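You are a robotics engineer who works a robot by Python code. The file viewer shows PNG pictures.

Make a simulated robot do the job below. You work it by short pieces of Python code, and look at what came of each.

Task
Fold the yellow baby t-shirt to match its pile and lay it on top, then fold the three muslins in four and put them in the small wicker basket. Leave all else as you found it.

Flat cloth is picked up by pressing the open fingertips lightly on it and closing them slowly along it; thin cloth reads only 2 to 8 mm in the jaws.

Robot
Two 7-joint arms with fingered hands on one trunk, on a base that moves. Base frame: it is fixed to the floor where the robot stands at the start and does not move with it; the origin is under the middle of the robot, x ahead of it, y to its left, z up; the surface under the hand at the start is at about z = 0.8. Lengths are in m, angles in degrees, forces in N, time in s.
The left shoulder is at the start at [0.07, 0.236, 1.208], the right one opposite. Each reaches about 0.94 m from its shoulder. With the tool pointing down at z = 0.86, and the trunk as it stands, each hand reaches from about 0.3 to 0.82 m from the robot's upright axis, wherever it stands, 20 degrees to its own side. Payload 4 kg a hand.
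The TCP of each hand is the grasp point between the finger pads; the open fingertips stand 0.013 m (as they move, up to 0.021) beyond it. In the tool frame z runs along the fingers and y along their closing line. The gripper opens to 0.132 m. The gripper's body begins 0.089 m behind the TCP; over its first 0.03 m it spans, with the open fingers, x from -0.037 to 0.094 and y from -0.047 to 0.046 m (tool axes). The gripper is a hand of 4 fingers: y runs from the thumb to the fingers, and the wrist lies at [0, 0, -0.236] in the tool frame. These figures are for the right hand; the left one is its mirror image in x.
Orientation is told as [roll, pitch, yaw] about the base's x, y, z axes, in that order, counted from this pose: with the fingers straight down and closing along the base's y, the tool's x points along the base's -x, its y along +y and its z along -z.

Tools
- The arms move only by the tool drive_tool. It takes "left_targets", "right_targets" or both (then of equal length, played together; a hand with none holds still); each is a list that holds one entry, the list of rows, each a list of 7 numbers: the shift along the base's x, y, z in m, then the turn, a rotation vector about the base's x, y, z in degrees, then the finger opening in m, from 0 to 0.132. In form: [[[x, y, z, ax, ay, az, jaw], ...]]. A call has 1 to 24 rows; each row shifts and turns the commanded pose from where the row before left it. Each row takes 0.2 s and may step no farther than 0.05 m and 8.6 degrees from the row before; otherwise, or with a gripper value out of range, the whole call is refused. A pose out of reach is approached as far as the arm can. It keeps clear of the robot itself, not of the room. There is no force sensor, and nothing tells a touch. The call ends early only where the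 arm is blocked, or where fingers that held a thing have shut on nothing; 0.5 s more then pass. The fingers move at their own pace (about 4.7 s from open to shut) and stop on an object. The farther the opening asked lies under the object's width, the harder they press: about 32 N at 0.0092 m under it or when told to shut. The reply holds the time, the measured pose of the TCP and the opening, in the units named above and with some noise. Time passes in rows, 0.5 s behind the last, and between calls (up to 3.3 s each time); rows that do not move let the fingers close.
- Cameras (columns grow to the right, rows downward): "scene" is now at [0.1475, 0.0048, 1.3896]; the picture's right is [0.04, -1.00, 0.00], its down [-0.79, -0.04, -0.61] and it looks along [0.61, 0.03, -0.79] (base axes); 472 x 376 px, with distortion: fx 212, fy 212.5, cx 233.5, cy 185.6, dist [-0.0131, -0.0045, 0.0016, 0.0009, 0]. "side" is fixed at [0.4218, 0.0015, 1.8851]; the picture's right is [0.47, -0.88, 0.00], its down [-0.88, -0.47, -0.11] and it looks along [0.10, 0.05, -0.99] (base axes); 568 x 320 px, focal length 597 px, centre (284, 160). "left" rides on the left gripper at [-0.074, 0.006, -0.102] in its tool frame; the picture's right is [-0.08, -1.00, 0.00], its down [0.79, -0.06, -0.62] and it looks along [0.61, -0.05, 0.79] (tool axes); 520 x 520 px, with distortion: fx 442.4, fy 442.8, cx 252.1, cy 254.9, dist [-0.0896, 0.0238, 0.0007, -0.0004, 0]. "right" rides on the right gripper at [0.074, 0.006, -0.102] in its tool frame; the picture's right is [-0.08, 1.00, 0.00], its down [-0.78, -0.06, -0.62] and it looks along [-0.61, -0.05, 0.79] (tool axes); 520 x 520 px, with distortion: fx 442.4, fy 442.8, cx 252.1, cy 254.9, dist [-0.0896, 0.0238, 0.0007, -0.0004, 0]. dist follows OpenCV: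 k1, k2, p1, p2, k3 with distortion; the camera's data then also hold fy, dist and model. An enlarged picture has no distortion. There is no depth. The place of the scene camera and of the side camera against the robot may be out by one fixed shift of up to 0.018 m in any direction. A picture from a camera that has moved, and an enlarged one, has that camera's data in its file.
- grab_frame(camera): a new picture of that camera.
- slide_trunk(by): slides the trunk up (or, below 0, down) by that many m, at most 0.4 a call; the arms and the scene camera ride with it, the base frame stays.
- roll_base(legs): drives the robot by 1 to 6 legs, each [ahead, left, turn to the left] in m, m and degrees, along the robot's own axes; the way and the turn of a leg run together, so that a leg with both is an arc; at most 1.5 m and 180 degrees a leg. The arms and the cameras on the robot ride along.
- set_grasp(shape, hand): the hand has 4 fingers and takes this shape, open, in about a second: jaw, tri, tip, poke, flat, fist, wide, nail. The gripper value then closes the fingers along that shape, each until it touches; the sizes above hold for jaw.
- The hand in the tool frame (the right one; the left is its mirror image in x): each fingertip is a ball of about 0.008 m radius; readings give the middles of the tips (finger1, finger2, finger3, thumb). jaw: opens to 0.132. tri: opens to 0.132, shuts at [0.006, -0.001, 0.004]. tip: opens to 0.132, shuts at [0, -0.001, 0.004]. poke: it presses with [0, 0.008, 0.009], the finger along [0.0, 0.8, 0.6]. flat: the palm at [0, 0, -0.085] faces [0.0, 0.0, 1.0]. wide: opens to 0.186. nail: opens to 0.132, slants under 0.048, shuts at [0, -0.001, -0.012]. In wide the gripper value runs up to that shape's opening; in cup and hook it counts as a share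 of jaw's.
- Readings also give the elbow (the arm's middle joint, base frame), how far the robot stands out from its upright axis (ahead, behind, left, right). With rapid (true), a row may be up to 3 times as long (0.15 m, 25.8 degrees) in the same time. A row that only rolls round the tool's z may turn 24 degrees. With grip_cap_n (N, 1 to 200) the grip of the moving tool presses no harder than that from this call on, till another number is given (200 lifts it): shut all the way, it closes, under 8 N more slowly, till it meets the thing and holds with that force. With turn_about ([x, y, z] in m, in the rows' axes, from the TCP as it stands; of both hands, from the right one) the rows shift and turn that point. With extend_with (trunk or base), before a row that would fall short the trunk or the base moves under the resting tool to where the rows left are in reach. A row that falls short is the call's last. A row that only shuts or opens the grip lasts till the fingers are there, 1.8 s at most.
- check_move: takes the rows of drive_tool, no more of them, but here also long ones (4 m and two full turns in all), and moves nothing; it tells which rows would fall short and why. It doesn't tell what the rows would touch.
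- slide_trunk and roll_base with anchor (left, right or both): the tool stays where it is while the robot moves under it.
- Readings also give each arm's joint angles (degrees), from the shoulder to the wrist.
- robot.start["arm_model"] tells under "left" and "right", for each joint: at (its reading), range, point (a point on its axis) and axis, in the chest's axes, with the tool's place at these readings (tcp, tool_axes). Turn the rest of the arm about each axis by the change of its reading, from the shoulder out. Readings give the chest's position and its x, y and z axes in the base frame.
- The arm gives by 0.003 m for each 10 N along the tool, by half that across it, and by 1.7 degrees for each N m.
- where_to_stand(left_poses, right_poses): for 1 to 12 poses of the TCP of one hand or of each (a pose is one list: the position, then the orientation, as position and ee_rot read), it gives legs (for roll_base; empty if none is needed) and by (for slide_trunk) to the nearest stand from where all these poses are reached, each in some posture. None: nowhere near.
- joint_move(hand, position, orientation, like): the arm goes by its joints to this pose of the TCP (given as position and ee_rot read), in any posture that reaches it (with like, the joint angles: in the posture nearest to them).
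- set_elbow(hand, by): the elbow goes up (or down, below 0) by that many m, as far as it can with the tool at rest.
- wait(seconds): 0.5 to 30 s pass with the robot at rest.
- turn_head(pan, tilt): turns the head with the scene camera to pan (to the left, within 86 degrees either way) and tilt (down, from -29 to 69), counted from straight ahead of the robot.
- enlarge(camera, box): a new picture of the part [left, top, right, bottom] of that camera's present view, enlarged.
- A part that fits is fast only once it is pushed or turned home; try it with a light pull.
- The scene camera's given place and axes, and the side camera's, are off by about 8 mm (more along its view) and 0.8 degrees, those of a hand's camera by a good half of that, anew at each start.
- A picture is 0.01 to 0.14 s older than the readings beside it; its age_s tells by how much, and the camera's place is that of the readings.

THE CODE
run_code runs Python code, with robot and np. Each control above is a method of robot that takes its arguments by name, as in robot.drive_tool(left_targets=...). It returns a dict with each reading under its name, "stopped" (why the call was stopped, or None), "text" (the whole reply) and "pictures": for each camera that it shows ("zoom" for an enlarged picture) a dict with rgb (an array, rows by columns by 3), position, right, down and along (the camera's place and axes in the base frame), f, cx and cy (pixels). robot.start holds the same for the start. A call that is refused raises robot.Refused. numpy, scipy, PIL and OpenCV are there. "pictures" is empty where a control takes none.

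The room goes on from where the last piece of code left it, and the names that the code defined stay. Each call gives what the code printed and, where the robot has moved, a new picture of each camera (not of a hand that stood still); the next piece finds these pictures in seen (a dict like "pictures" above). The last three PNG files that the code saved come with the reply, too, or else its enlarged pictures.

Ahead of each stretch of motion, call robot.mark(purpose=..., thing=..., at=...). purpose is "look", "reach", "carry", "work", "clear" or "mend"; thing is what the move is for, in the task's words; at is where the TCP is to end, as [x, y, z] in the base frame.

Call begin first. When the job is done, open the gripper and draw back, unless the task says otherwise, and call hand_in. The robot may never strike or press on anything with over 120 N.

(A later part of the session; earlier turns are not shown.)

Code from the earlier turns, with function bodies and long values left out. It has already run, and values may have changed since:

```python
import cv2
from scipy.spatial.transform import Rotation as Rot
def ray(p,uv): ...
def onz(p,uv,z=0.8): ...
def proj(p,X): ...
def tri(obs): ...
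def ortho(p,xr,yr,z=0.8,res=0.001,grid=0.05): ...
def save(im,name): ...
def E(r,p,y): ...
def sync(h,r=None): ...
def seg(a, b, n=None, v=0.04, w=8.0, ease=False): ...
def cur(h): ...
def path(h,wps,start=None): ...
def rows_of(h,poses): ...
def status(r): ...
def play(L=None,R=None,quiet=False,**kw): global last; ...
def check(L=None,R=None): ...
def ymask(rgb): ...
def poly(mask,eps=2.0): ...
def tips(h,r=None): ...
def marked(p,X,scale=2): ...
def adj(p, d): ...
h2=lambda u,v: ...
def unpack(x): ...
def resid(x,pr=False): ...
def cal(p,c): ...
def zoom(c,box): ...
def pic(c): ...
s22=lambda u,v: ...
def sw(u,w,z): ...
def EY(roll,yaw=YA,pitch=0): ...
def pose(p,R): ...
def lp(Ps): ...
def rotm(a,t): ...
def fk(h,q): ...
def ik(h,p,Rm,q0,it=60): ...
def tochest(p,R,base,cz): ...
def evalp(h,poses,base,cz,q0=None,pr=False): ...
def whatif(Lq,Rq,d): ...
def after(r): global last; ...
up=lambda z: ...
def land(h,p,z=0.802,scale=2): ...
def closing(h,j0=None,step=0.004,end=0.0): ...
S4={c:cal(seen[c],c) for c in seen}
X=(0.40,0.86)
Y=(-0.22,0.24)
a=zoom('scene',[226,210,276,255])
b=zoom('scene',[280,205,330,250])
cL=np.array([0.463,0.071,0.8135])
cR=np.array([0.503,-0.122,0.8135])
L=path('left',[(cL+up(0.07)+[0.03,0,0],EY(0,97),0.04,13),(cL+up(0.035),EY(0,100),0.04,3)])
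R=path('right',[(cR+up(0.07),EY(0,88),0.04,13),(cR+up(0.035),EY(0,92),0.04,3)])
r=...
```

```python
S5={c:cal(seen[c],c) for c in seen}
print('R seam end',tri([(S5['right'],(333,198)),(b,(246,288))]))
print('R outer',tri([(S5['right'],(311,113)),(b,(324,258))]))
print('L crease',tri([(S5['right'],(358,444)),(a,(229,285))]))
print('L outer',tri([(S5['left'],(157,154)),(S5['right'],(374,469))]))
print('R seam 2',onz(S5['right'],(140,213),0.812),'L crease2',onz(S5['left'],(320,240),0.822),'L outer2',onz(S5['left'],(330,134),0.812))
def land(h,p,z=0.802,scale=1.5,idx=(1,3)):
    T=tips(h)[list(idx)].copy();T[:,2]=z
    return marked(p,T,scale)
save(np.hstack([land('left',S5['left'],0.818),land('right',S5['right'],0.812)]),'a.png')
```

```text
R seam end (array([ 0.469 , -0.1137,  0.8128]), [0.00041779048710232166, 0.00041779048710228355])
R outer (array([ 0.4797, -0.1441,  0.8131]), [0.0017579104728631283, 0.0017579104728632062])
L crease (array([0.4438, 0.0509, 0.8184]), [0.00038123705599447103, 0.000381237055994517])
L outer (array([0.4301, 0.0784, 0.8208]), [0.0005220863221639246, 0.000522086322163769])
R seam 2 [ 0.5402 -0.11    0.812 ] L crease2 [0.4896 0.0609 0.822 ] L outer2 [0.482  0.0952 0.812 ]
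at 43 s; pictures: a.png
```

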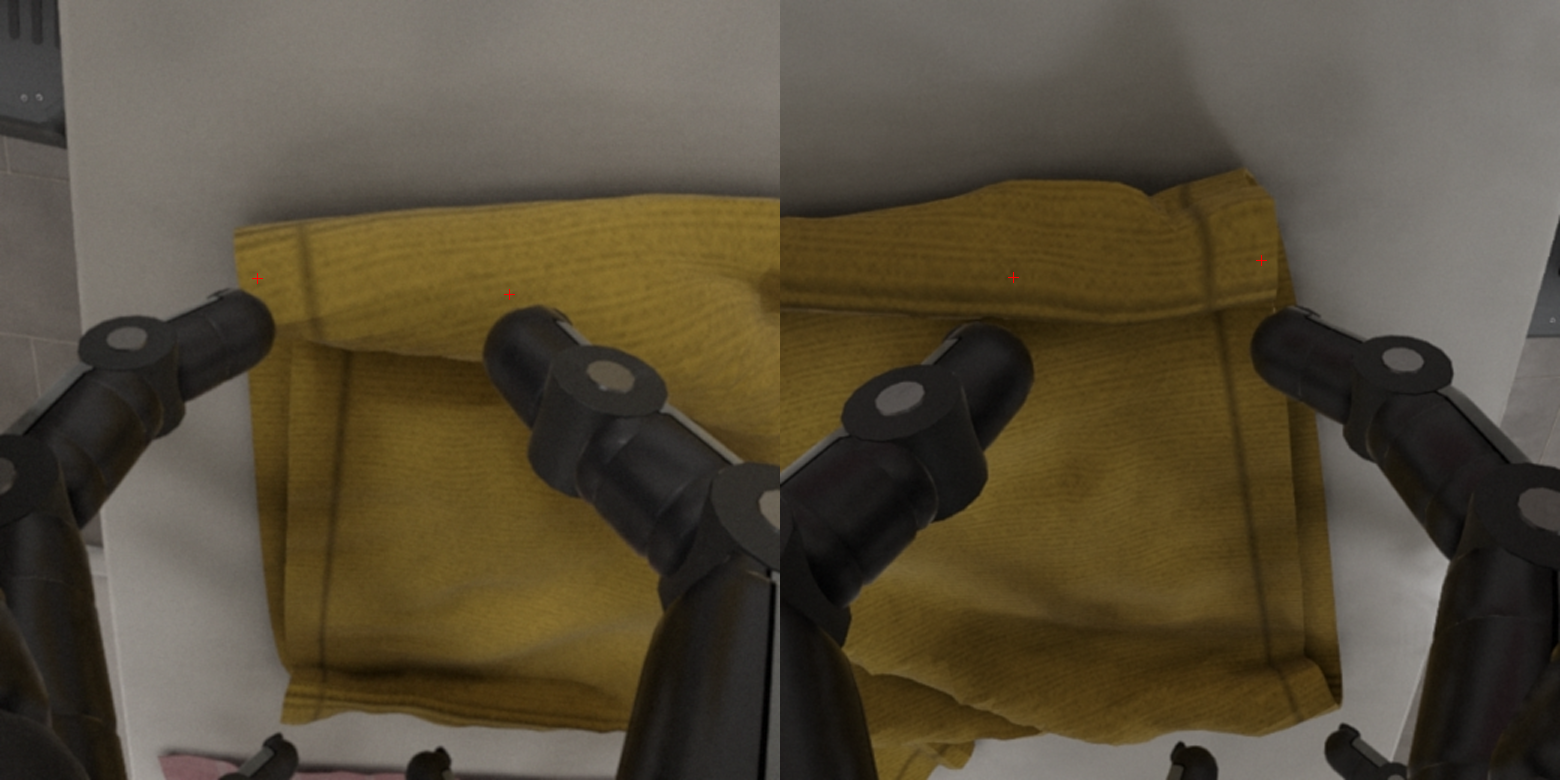

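```python
cL=np.array([0.465,0.077,0.8135]);cR=np.array([0.503,-0.120,0.815])
eL=EY(2.3,102);eR=EY(2.0,93)
cL2=cL+[-0.002,0.014,-0.0005];cR2=cR+[0.008,-0.046,-0.001]
L=path('left',[(cL+up(0.006),eL,0.04,3),(cL,eL,0.04,2),(cL2,eL,0.04,6)])
R=path('right',[(cR+up(0.006),eR,0.04,3),(cR,eR,0.04,2),(cR2,EY(2,99),0.04,6)])
r=play(L=L,R=R)
print(r['left_fingertips'],r['right_fingertips'])
```

```text
left pos [0.4629, 0.0898, 0.8153] rot [2.0, 0.3, 101.9] w 0.0388 err [-0.0001 -0.0012  0.0023] tipz [0.8214 0.8033 0.8227 0.8017]
right pos [0.5099, -0.1658, 0.8144] rot [2.1, -0.3, 98.8] w 0.0354 err [-0.0011  0.0002  0.0004] tipz [0.82   0.8016 0.8196 0.8021]
t 46.0 stopped None base [0.0739, 0.0792, 0.1] chest [0.0822, 0.0785, 1.2087]
[[-0.0227, 0.0998, -0.0107], [-0.0001, 0.0269, 0.0049], [0.0225, 0.1029, -0.0117], [-0.0004, -0.029, 0.0046]] [[0.0226, 0.1003, -0.01], [-0.0004, 0.0251, 0.0057], [-0.0233, 0.0987, -0.0095], [0.0003, -0.0263, 0.0033]]
at 46 s; pictures: scene, right, left, side
```

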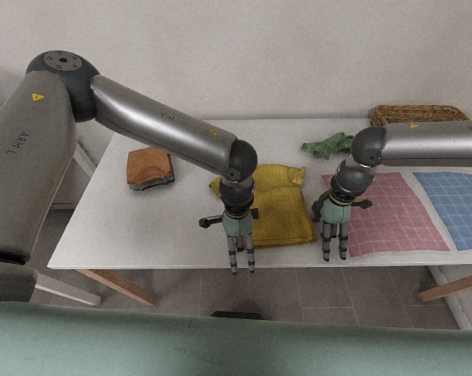

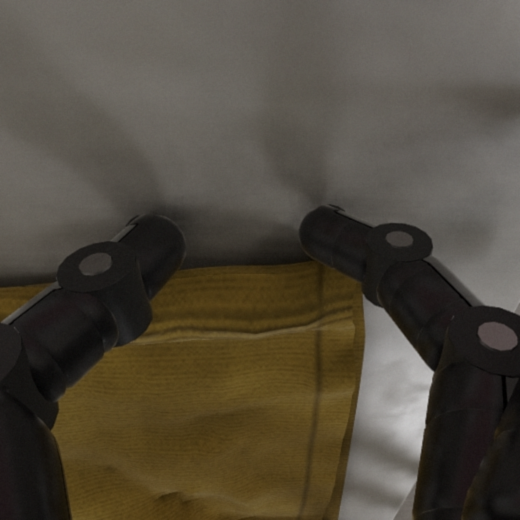

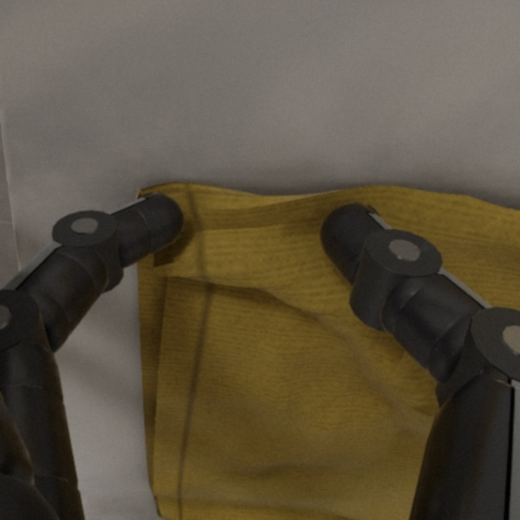

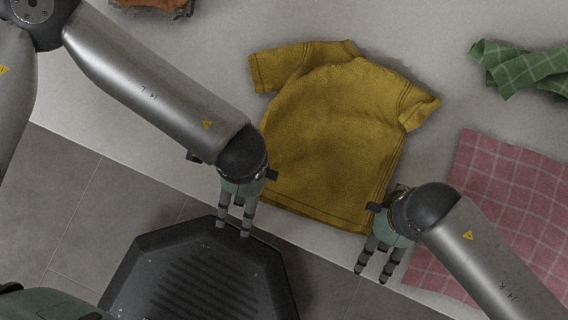

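```python
S6={c:cal(seen[c],c) for c in seen}
a=zoom('scene',[200,150,335,260]);b=zoom('side',[235,25,455,240]);c=zoom('scene',[285,205,335,250])
save(cv2.resize(a['rgb'],None,fx=2,fy=2,interpolation=cv2.INTER_CUBIC),'a.png')
X=(0.40,0.86);Y=(-0.22,0.24)
save(np.hstack([ortho(b,X,Y,z=0.806,res=0.0007),ortho(a,X,Y,z=0.806,res=0.0007)]),'b.png')
save(c['rgb'],'c.png')
```

```text
at 46 s; pictures: a.png, b.png, c.png
```

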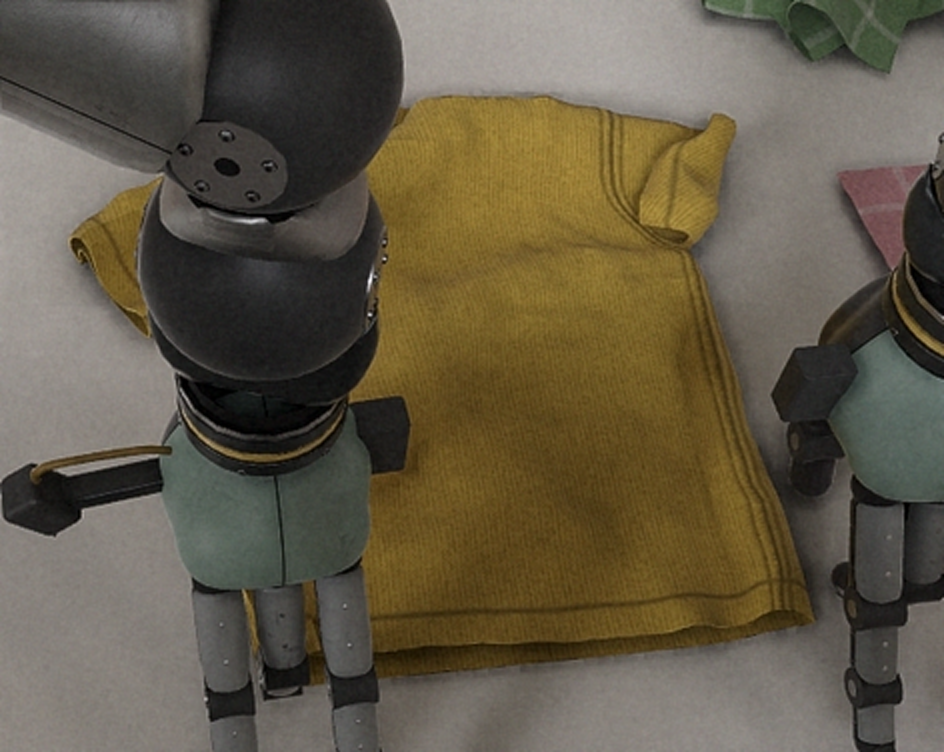

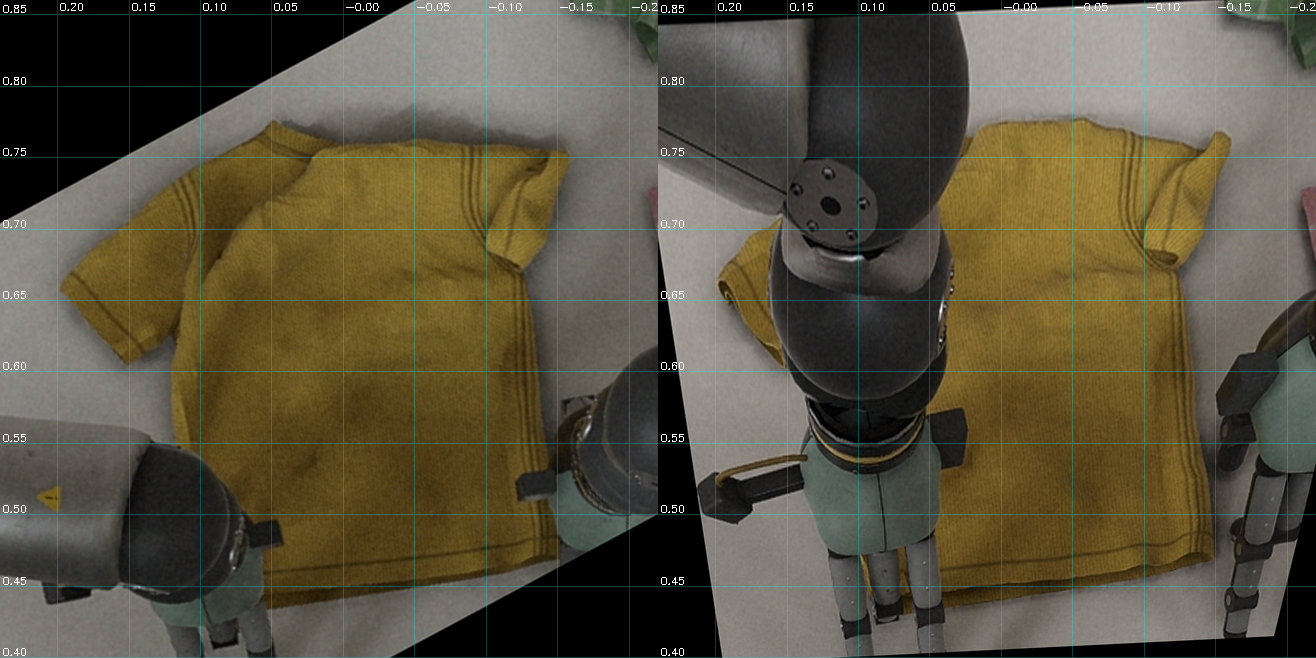

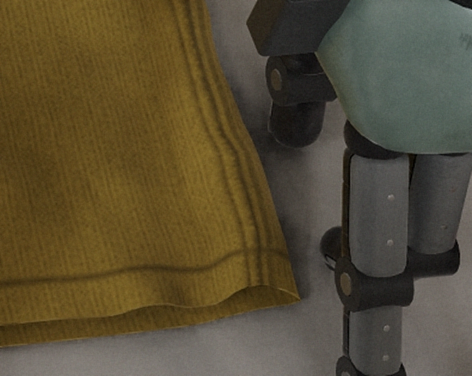

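```python
cR=np.array([0.501,-0.133,0.8132]);eR=EY(2,98)
p=cur('right')[0]
R=path('right',[(p+[-0.002,0.006,0.014],eR,0.043,1),(cR+up(0.014),eR,0.043,2),(cR,eR,0.043,2)])
r=play(R=R)
def cl(h,to=0.0125,step=0.004):
    p,R_,j=cur(h);return [(p,R_,float(jj)) for jj in np.arange(j-step,to-1e-6,-step)]
L=cl('left');R=cl('right')
r=play(L=L,R=R,grip_cap_n=10)
print(r['left_fingertips'],r['right_fingertips'])
```

```text
left pos [0.4625, 0.0905, 0.815] rot [2.0, 0.2, 101.9] w 0.0401 err [-0.0005 -0.0005  0.002 ] tipz [0.8211 0.803  0.8224 0.8027]
right pos [0.4997, -0.1321, 0.8143] rot [2.1, 0.0, 97.9] w 0.0439 err [-0.0013  0.0009  0.0011] tipz [0.822  0.8027 0.8178 0.8022]
t 47.5 stopped None base [0.0739, 0.0792, 0.1] chest [0.0822, 0.0789, 1.2088]
left pos [0.4627, 0.0916, 0.8142] rot [2.2, 0.1, 102.0] w 0.0095 err [-0.0003  0.0006  0.0012] tipz [0.8119 0.8033 0.8123 0.8035]
right pos [0.4997, -0.1319, 0.8141] rot [2.1, -0.1, 97.9] w 0.0105 err [-0.0013  0.0011  0.0009] tipz [0.8095 0.8024 0.8127 0.8019]
t 50.4 stopped None base [0.0739, 0.0792, 0.1] chest [0.0826, 0.079, 1.2088]
[[-0.0225, 0.0889, -0.0023], [-0.0008, 0.0078, 0.0032], [0.0231, 0.0924, -0.0025], [0.0001, -0.0129, 0.0022]] [[0.0231, 0.0871, -0.0002], [-0.0004, 0.0089, 0.004], [-0.023, 0.0912, -0.0032], [0.0004, -0.0134, 0.0037]]
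at 51 s; pictures: scene, right, left, side
```

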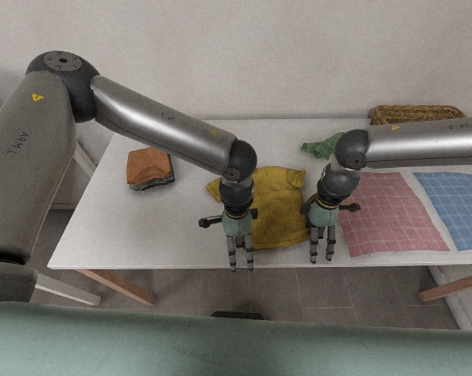

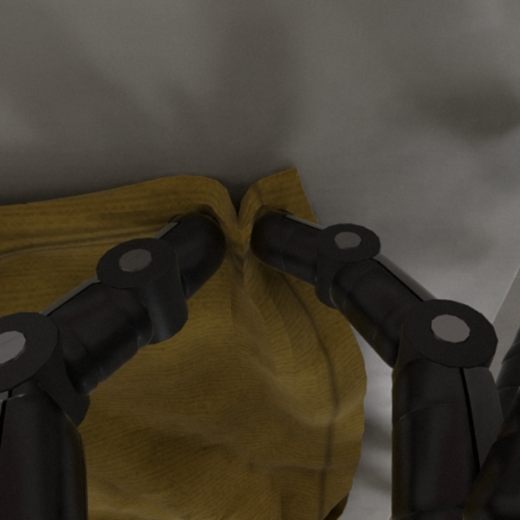

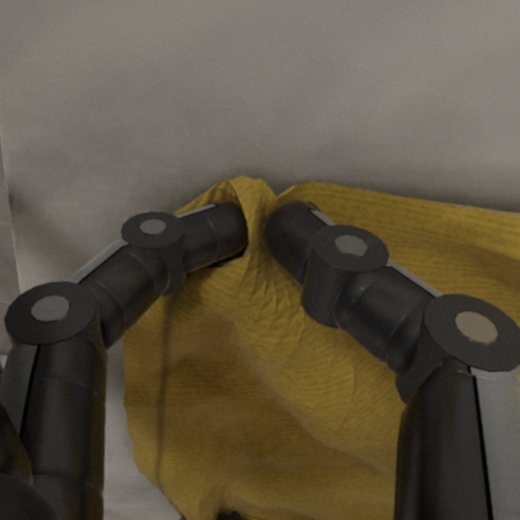

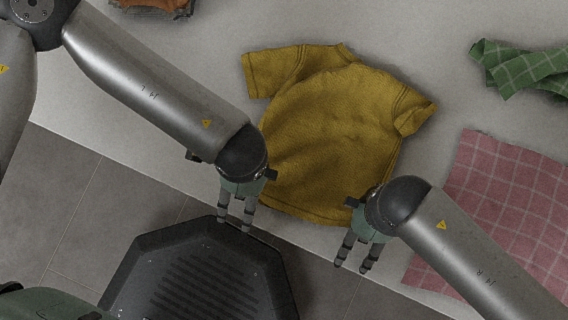

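```python
def pair(c,psi,half,roll,j,n=None,lean=0):
    d=np.array([-np.sin(np.radians(psi)),np.cos(np.radians(psi)),0]);c=np.array(c,float)
    Rz=Rot.from_euler('z',psi,degrees=True)
    f=lambda s:Rz*Rot.from_euler('y',roll,degrees=True)*Rot.from_euler('x',-s*lean,degrees=True)*E(0,0,90)
    return (c+half*d,f(1),j,n),(c-half*d,f(-1),j,n)
def paths(wp): return path('left',[w[0] for w in wp]),path('right',[w[1] for w in wp])
def shut(h,dz=0.0015,n=3):
    p,R_,j=cur(h);return [(p+up(dz),R_,0.0)]*n
wp=[pair((0.487,-0.018,0.86),9,0.114,0,0,2),pair((0.62,0.02,1.05),6,0.1145,-22,0,7),pair((0.80,0.06,1.175),4,0.1145,-45,0,7)]
L,R=paths(wp);L=shut('left')+L;R=shut('right')+R
wp2=[pair((0.75,0.058,1.12),4,0.1145,-40,0),pair((0.47,0.04,0.8135),4,0.1145,2,0)]
r=check(L=L+[w[0][:3] for w in wp2],R=R+[w[1][:3] for w in wp2])
if 'every row' in r['text']:
    robot.mark(purpose='mend',thing='yellow baby t-shirt',at=list(map(float,L[-1][0])))
    r=play(L=L,R=R)
    print(r['left_fingertips'],r['right_fingertips'])
```

```text
every row is in reach
left fingertips at the last pose, as now bent (base frame): [[0.37, 0.171, 0.82], [0.453, 0.155, 0.81], [0.37, 0.125, 0.822], [0.473, 0.156, 0.81]]
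right fingertips at the last pose, as now bent (base frame): [[0.388, -0.103, 0.82], [0.467, -0.074, 0.81], [0.381, -0.057, 0.823], [0.491, -0.073, 0.81]]
left pos [0.7918, 0.1752, 1.175] rot [-45.1, 0.1, 94.5] w 0.0065 err [-0.0002  0.001   0.    ] tipz [1.1087 1.1599 1.108  1.1732]
right pos [0.8074, -0.0535, 1.175] rot [-45.0, -0.3, 94.2] w 0.0065 err [-0.0006  0.0007  0.    ] tipz [1.1091 1.1587 1.1096 1.1729]
t 55.6 stopped None base [0.0739, 0.0792, 0.1] chest [0.0832, 0.0797, 1.2082]
[[-0.0229, 0.0779, 0.0043], [-0.0003, 0.0066, 0.0035], [0.0231, 0.0795, 0.0038], [-0.0003, -0.0113, 0.0026]] [[0.0231, 0.0775, 0.0042], [-0.0005, 0.0076, 0.0041], [-0.0227, 0.0766, 0.0048], [-0.0002, -0.0112, 0.0028]]
at 56 s; pictures: scene, right, left, side
```

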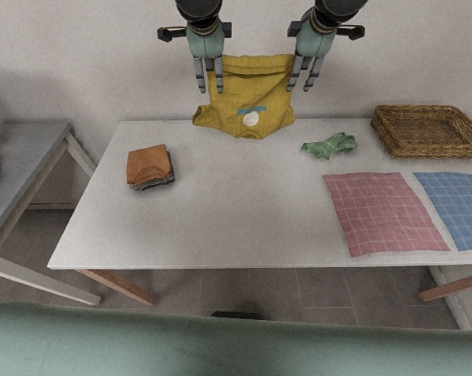

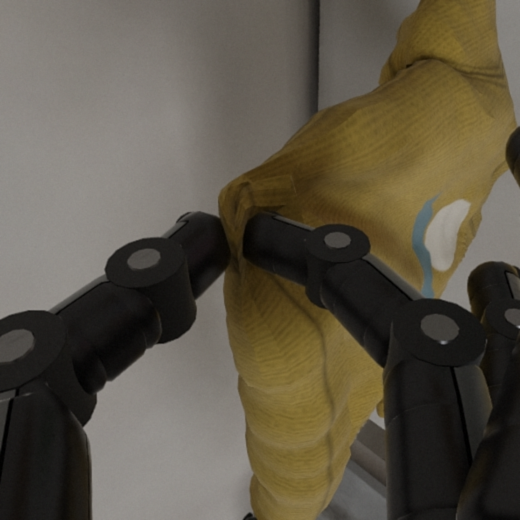

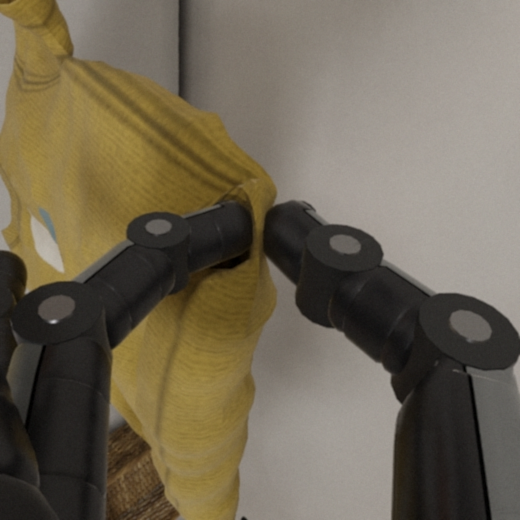

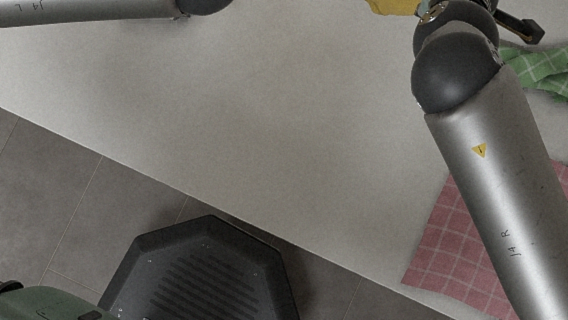

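```python
a=zoom('scene',[180,40,310,150])
save(cv2.resize(a['rgb'],None,fx=2,fy=2,interpolation=cv2.INTER_CUBIC),'a.png')
S7={c:pic(c) for c in('left','right','scene')}
save(np.hstack([S7['left']['rgb'],S7['right']['rgb']]),'b.png')
print(S7['left']['age_s'])
```

```text
0.028
at 59 s; pictures: a.png, b.png
```

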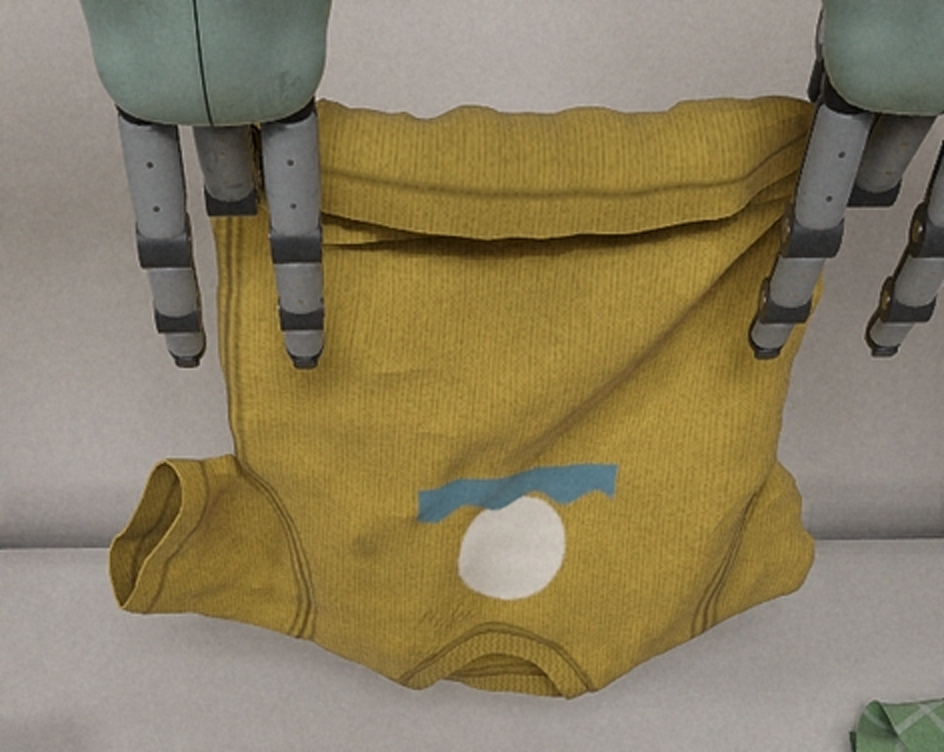

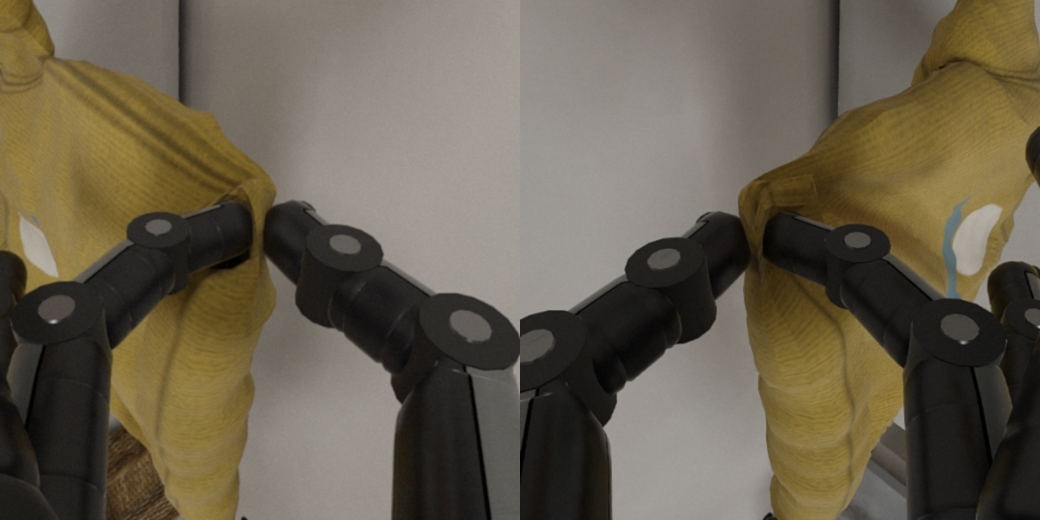

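```python
wp=[pair((0.795,0.062,1.135),4,0.1145,-42,0,2),pair((0.73,0.058,1.08),4,0.1145,-34,0,3),pair((0.52,0.04,0.885),4,0.1145,-2,0,10),pair((0.465,0.037,0.855),4,0.113,10,0,3)]
L,R=paths(wp)
r=check(L=L,R=R)
if 'every row' in r['text']:
    robot.mark(purpose='mend',thing='yellow baby t-shirt',at=list(map(float,L[-1][0])))
    r=play(L=L,R=R)
    a=zoom('scene',[170,140,330,270]);save(cv2.resize(a['rgb'],None,fx=2,fy=2,interpolation=cv2.INTER_CUBIC),'a.png')
```

```text
every row is in reach
left fingertips at the last pose, as now bent (base frame): [[0.378, 0.168, 0.865], [0.449, 0.15, 0.853], [0.38, 0.122, 0.865], [0.467, 0.152, 0.85]]
right fingertips at the last pose, as now bent (base frame): [[0.397, -0.103, 0.865], [0.464, -0.076, 0.853], [0.394, -0.057, 0.865], [0.482, -0.074, 0.85]]
left pos [0.456, 0.1503, 0.8551] rot [10.0, 0.0, 94.2] w 0.0061 err [-0.0011  0.0006  0.0001] tipz [0.8564 0.8437 0.8572 0.8429]
right pos [0.4712, -0.0753, 0.8547] rot [10.1, 0.0, 93.9] w 0.0068 err [-0.0017  0.0004 -0.0003] tipz [0.8562 0.844  0.8554 0.8429]
t 62.7 stopped None base [0.0739, 0.0792, 0.1] chest [0.0831, 0.0798, 1.2087]
at 63 s; pictures: scene, right, left, side, a.png
```

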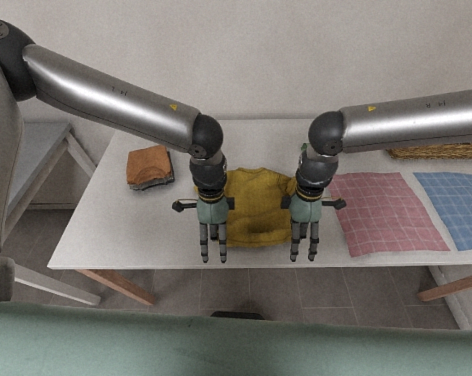

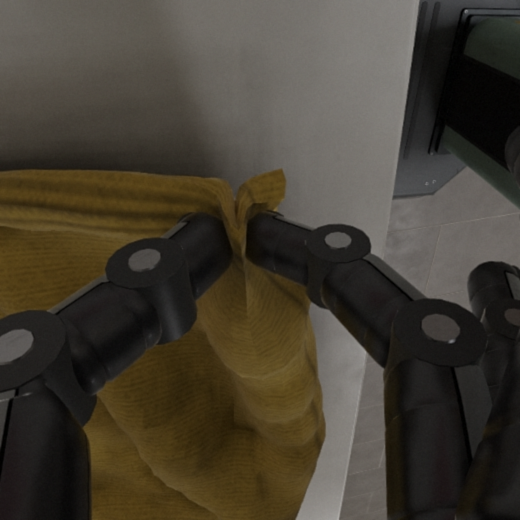

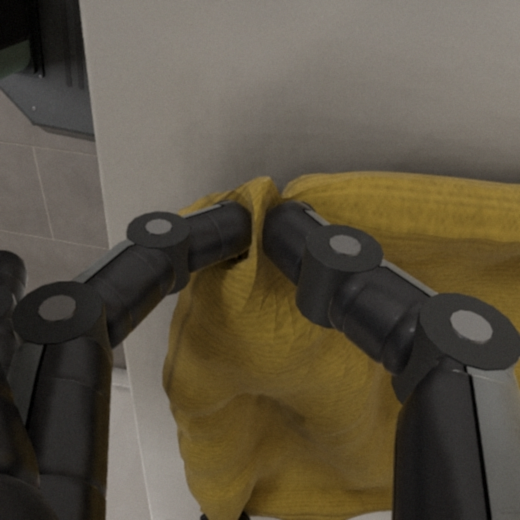

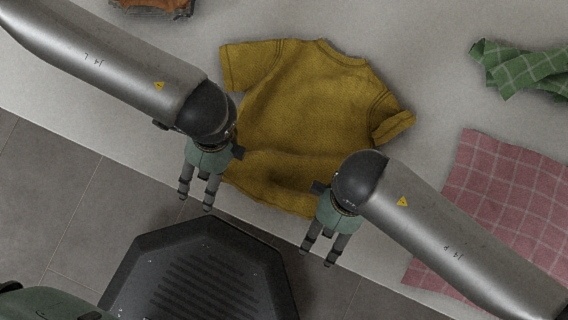

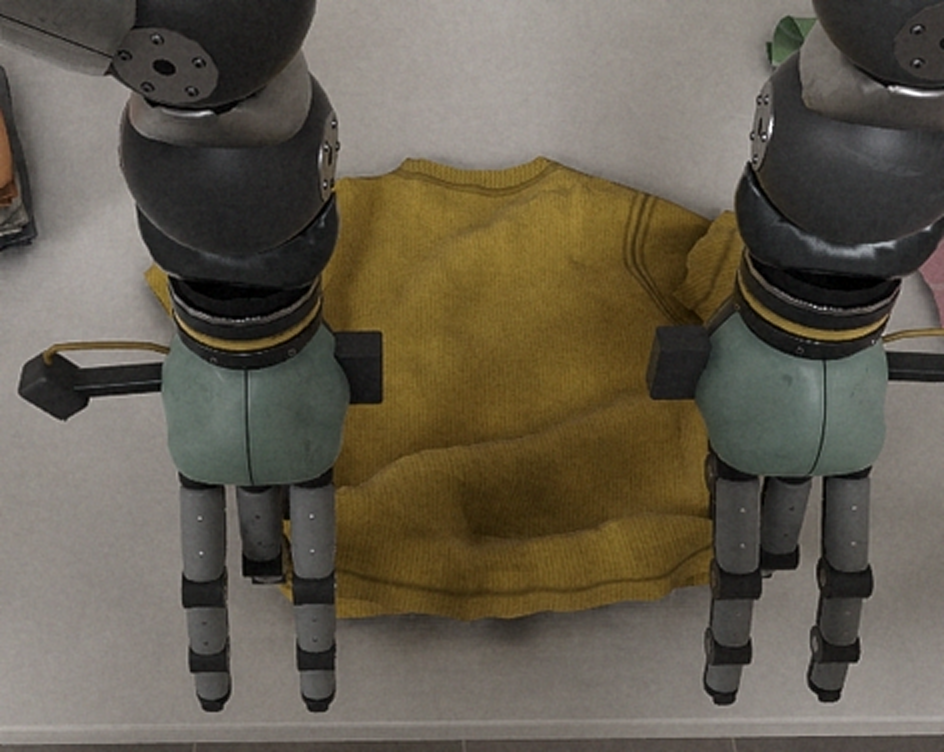

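```python
wp=[pair((0.464,0.037,0.822),4,0.114,4,0,2),pair((0.461,0.037,0.8135),4,0.115,2,0,2)]
for k,j in enumerate(np.arange(0.012,0.0441,0.004)):
    wp.append(pair((0.459-0.0014*k,0.037,0.8133),4,0.115+0.0003*k,2,float(j),1))
wp+=[pair((0.448,0.037,0.8133),4,0.1175,2,0.044,1),pair((0.45,0.037,0.87),4,0.13,0,0.044,3)]
L,R=paths(wp)
robot.mark(purpose='clear',thing='yellow baby t-shirt',at=list(map(float,L[-1][0])))
r=play(L=L,R=R)
def look(X=(0.38,0.84),Y=(-0.22,0.30),z=0.806,sb=[170,140,330,270],db=[200,20,440,245],res=0.0007):
    a=zoom('scene',sb);b=zoom('side',db)
    save(cv2.resize(a['rgb'],None,fx=2,fy=2,interpolation=cv2.INTER_CUBIC),'a.png')
    save(np.hstack([ortho(b,X,Y,z=z,res=res),ortho(a,X,Y,z=z,res=res)]),'b.png')
    return a,b
a,b=look()
```

```text
left pos [0.4408, 0.1682, 0.8707] rot [0.1, -0.2, 94.2] w 0.0435 err [-0.0001  0.0015  0.0007] tipz [0.874  0.8579 0.8755 0.8589]
right pos [0.4581, -0.0917, 0.8702] rot [0.1, -0.1, 93.9] w 0.0432 err [-0.001   0.001   0.0002] tipz [0.8739 0.8573 0.8746 0.8586]
t 67.1 stopped None base [0.0739, 0.0793, 0.1] chest [0.0828, 0.0799, 1.2083]
at 67 s; pictures: scene, right, left, side, a.png, b.png
```

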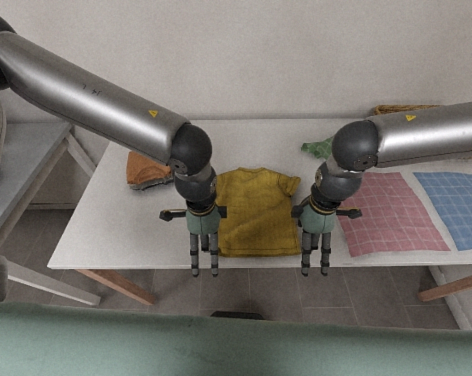

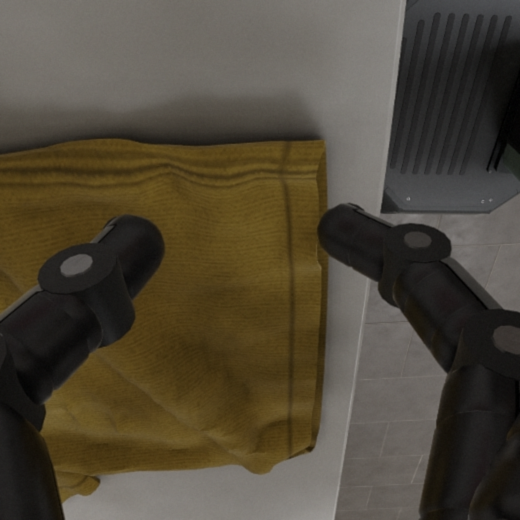

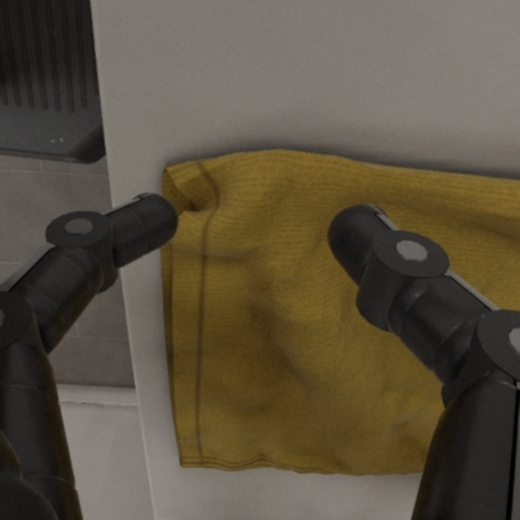

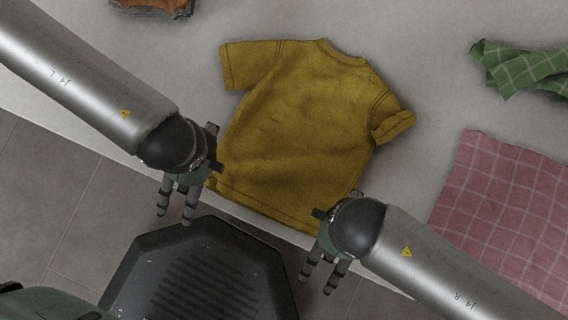

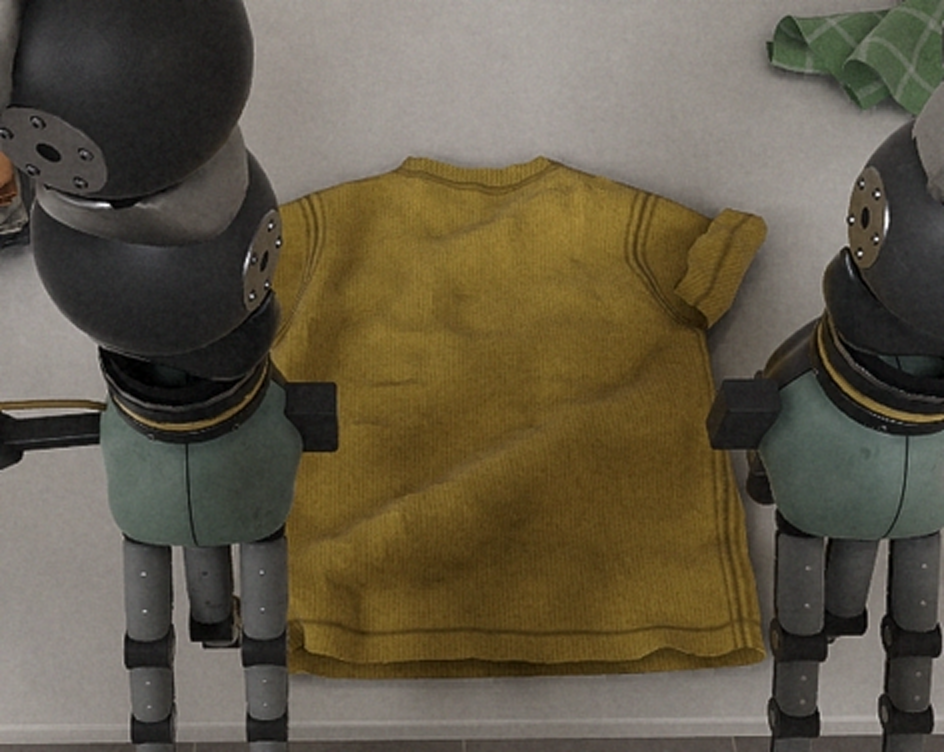

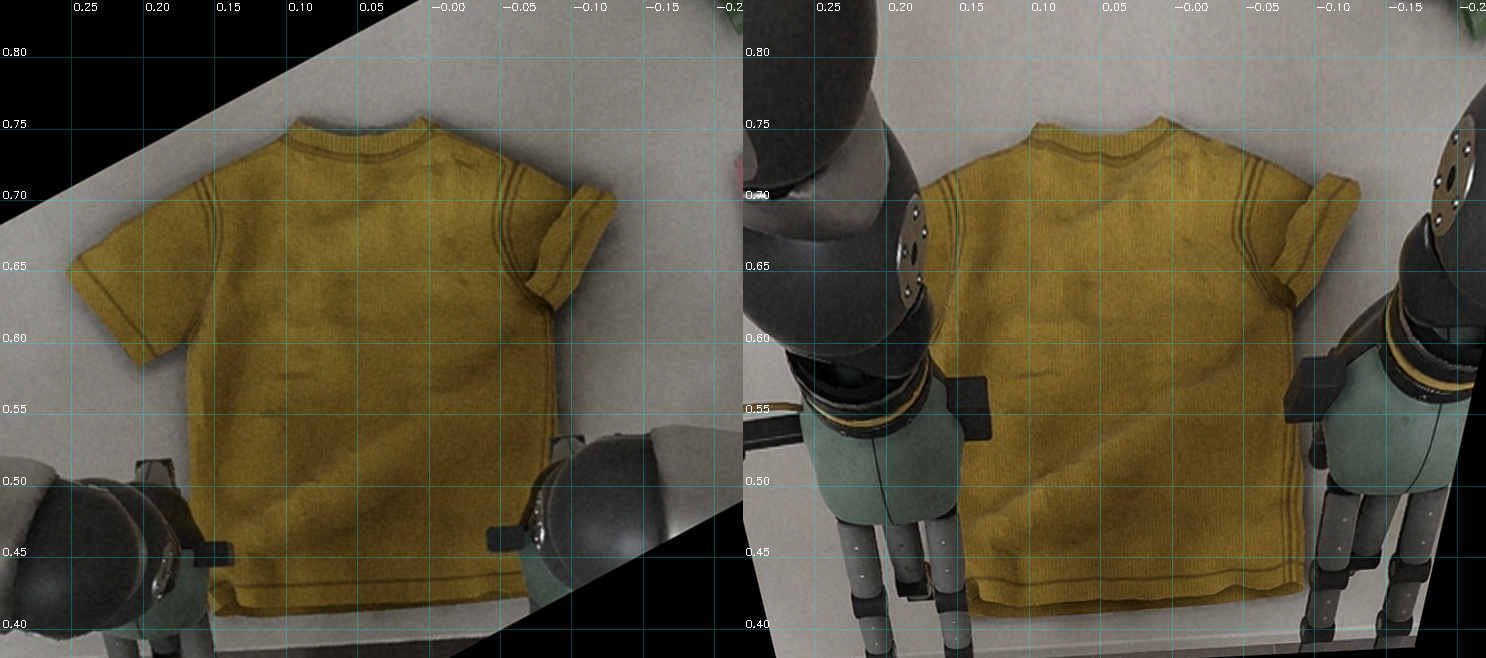

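```python
YA=2.4;U=np.array([np.cos(np.radians(YA)),np.sin(np.radians(YA)),0]);W=np.array([-U[1],U[0],0]);Hm=np.array([0.417,0.035,0])
def uw(p): p=np.array([p[0],p[1],0])-Hm;return np.array([p@U,p@W]).round(4)
gR=np.array([0.698,-0.104,0.8135]);gL=np.array([0.447,-0.080,0.8133])
R=path('right',[([0.52,-0.11,0.89],EY(0,115),0.04,3),(gR+up(0.045),EY(2,158),0.04,9)])
L=path('left',[([0.44,0.14,0.89],EY(0,112),0.03,3),(gL+up(0.035),EY(2,182),0.028,9)])
r=check(L=L+[(gL,EY(2,182),0.028),(sw(0.027,-0.07,0.86),EY(15,182),0),(sw(0.027,-0.035,0.83),EY(28,182),0)],R=R+[(gR,EY(2,158),0.04),(sw(0.27,-0.07,0.91),EY(15,182),0),(sw(0.27,0.05,0.835),EY(28,207),0)])
if 'every row' in r['text']:
    robot.mark(purpose='reach',thing='yellow baby t-shirt',at=list(map(float,gR)))
    r=play(L=L,R=R)
    S={c:cal(seen[c],c) for c in seen} 
```

```text
right hand would fall short: row 15 (row 15: joint 2, 5 at its end (1 is at the shoulder); short by 0.007 m and 1.0 degrees; another posture of the arm reaches the last pose; with extend_with the robot looks for a place from which the rows are in reach)
left fingertips at the last pose, as now bent (base frame): [[0.426, -0.083, 0.89], [0.446, -0.025, 0.84], [0.472, -0.081, 0.889], [0.444, 0.029, 0.812]]
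right fingertips at the last pose, as now bent (base frame): [[0.743, 0.032, 0.894], [0.696, 0.072, 0.845], [0.702, 0.011, 0.894], [0.672, 0.121, 0.817]]
at 67 s; pictures: scene, side
```

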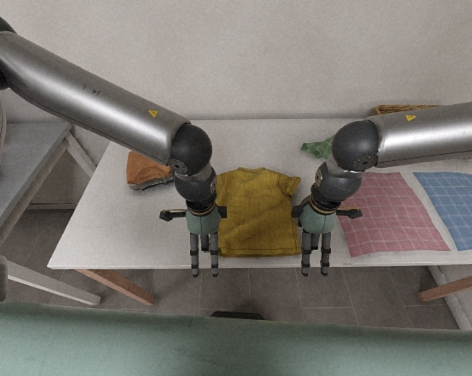

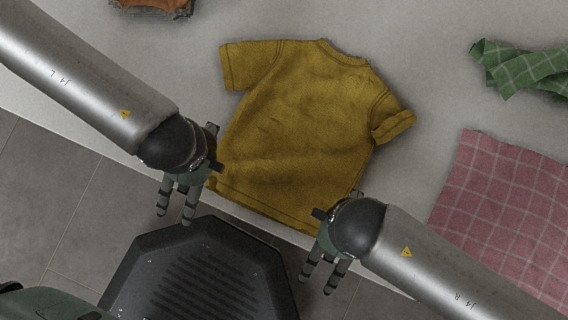

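```python
robot.mark(purpose='reach',thing='yellow baby t-shirt',at=list(map(float,gR)))
r=play(L=L,R=R)
def handviews(zl=0.804,zr=0.804,hands=('left','right')):
    S={c:pic(c) for c in hands}
    save(np.hstack([land(h,S[h],zl if h=='left' else zr) for h in hands]),'c.png');return S
S=handviews(0.804,0.812)
```

```text
left pos [0.4462, -0.0791, 0.8488] rot [2.0, 0.0, -177.5] w 0.0279 err [-0.0008  0.0009  0.0005] tipz [0.8528 0.8363 0.8559 0.8364]
right pos [0.6969, -0.1033, 0.8583] rot [2.2, -0.3, 158.2] w 0.0398 err [-0.0011  0.0007 -0.0002] tipz [0.8674 0.8464 0.8658 0.8459]
t 70.0 stopped None base [0.0739, 0.0792, 0.1] chest [0.0833, 0.0785, 1.2077]
at 70 s; pictures: scene, right, left, side, c.png
```

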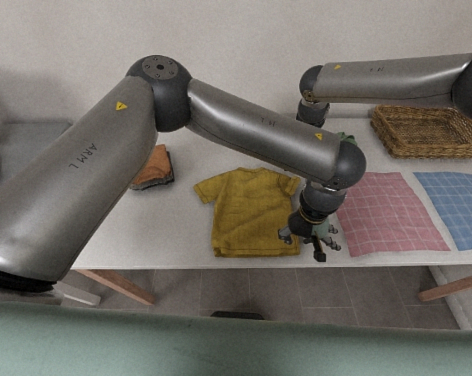

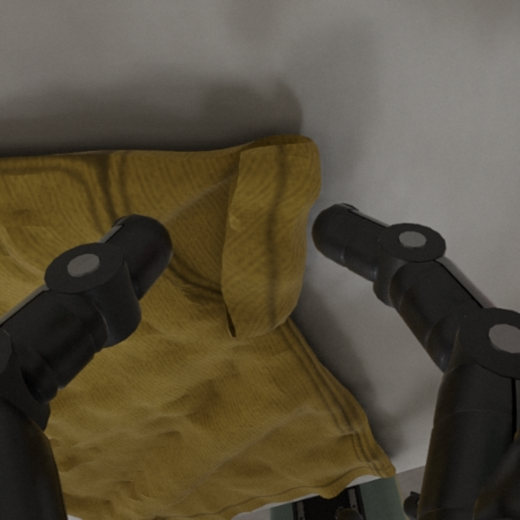

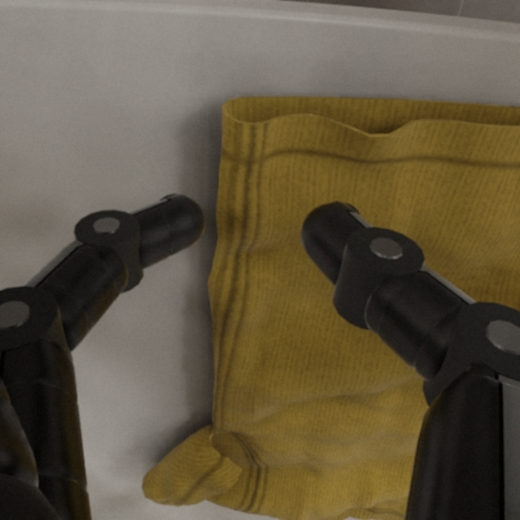

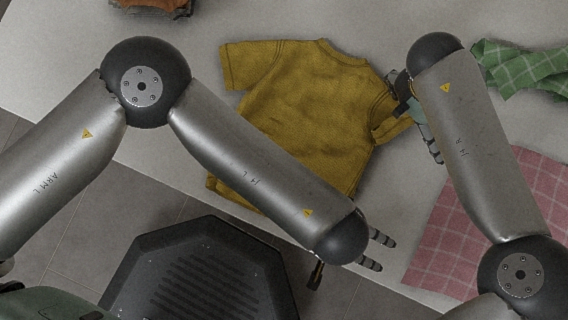

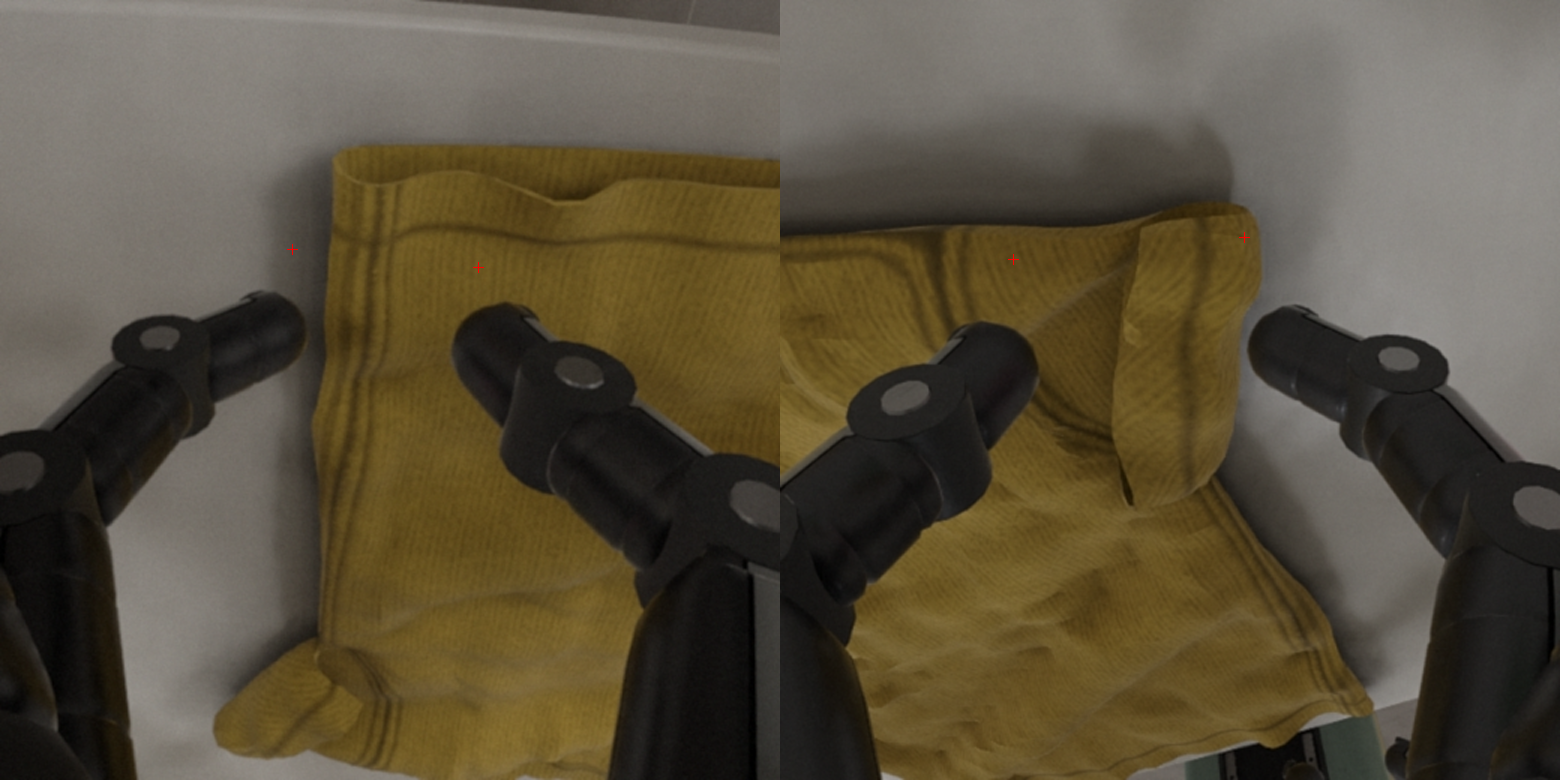

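```python
gR=np.array([0.678,-0.104,0.8132]);gL=np.array([0.447,-0.079,0.8132])
eL=EY(2,182);eR=EY(2,158)
R=path('right',[(gR+up(0.025),eR,0.04,2),(gR+up(0.005),eR,0.04,2),(gR,eR,0.04,2)])
L=path('left',[(gL+up(0.005),eL,0.028,4),(gL,eL,0.028,2)])
R+=[(gR,eR,j) for j in(0.036,0.032,0.028,0.024,0.02,0.016,0.012)]
L+=[(gL,eL,j) for j in(0.028,0.028,0.028,0.024,0.02,0.016,0.012)]
robot.mark(purpose='work',thing='yellow baby t-shirt',at=list(map(float,gR)))
r=play(L=L,R=R)
print(r['left_fingertips'],r['right_fingertips'])
```

```text
left pos [0.4465, -0.0782, 0.814] rot [2.1, 0.0, -177.8] w 0.0129 err [-0.0005  0.0008  0.0008] tipz [0.8088 0.8044 0.8083 0.8033]
right pos [0.6768, -0.1035, 0.8139] rot [2.1, -0.1, 158.1] w 0.0099 err [-0.0012  0.0005  0.0007] tipz [0.8057 0.8042 0.8048 0.8034]
t 73.5 stopped None base [0.0739, 0.0792, 0.1] chest [0.0828, 0.0787, 1.208]
[[-0.0231, 0.0873, 0.0004], [0.0002, 0.0062, 0.0018], [0.023, 0.0837, 0.0008], [0.0005, -0.0132, 0.0022]] [[0.0229, 0.0775, 0.003], [-0.0005, 0.0067, 0.0019], [-0.0223, 0.0784, 0.004], [-0.0004, -0.0115, 0.0021]]
at 73 s; pictures: scene, right, left, side
```

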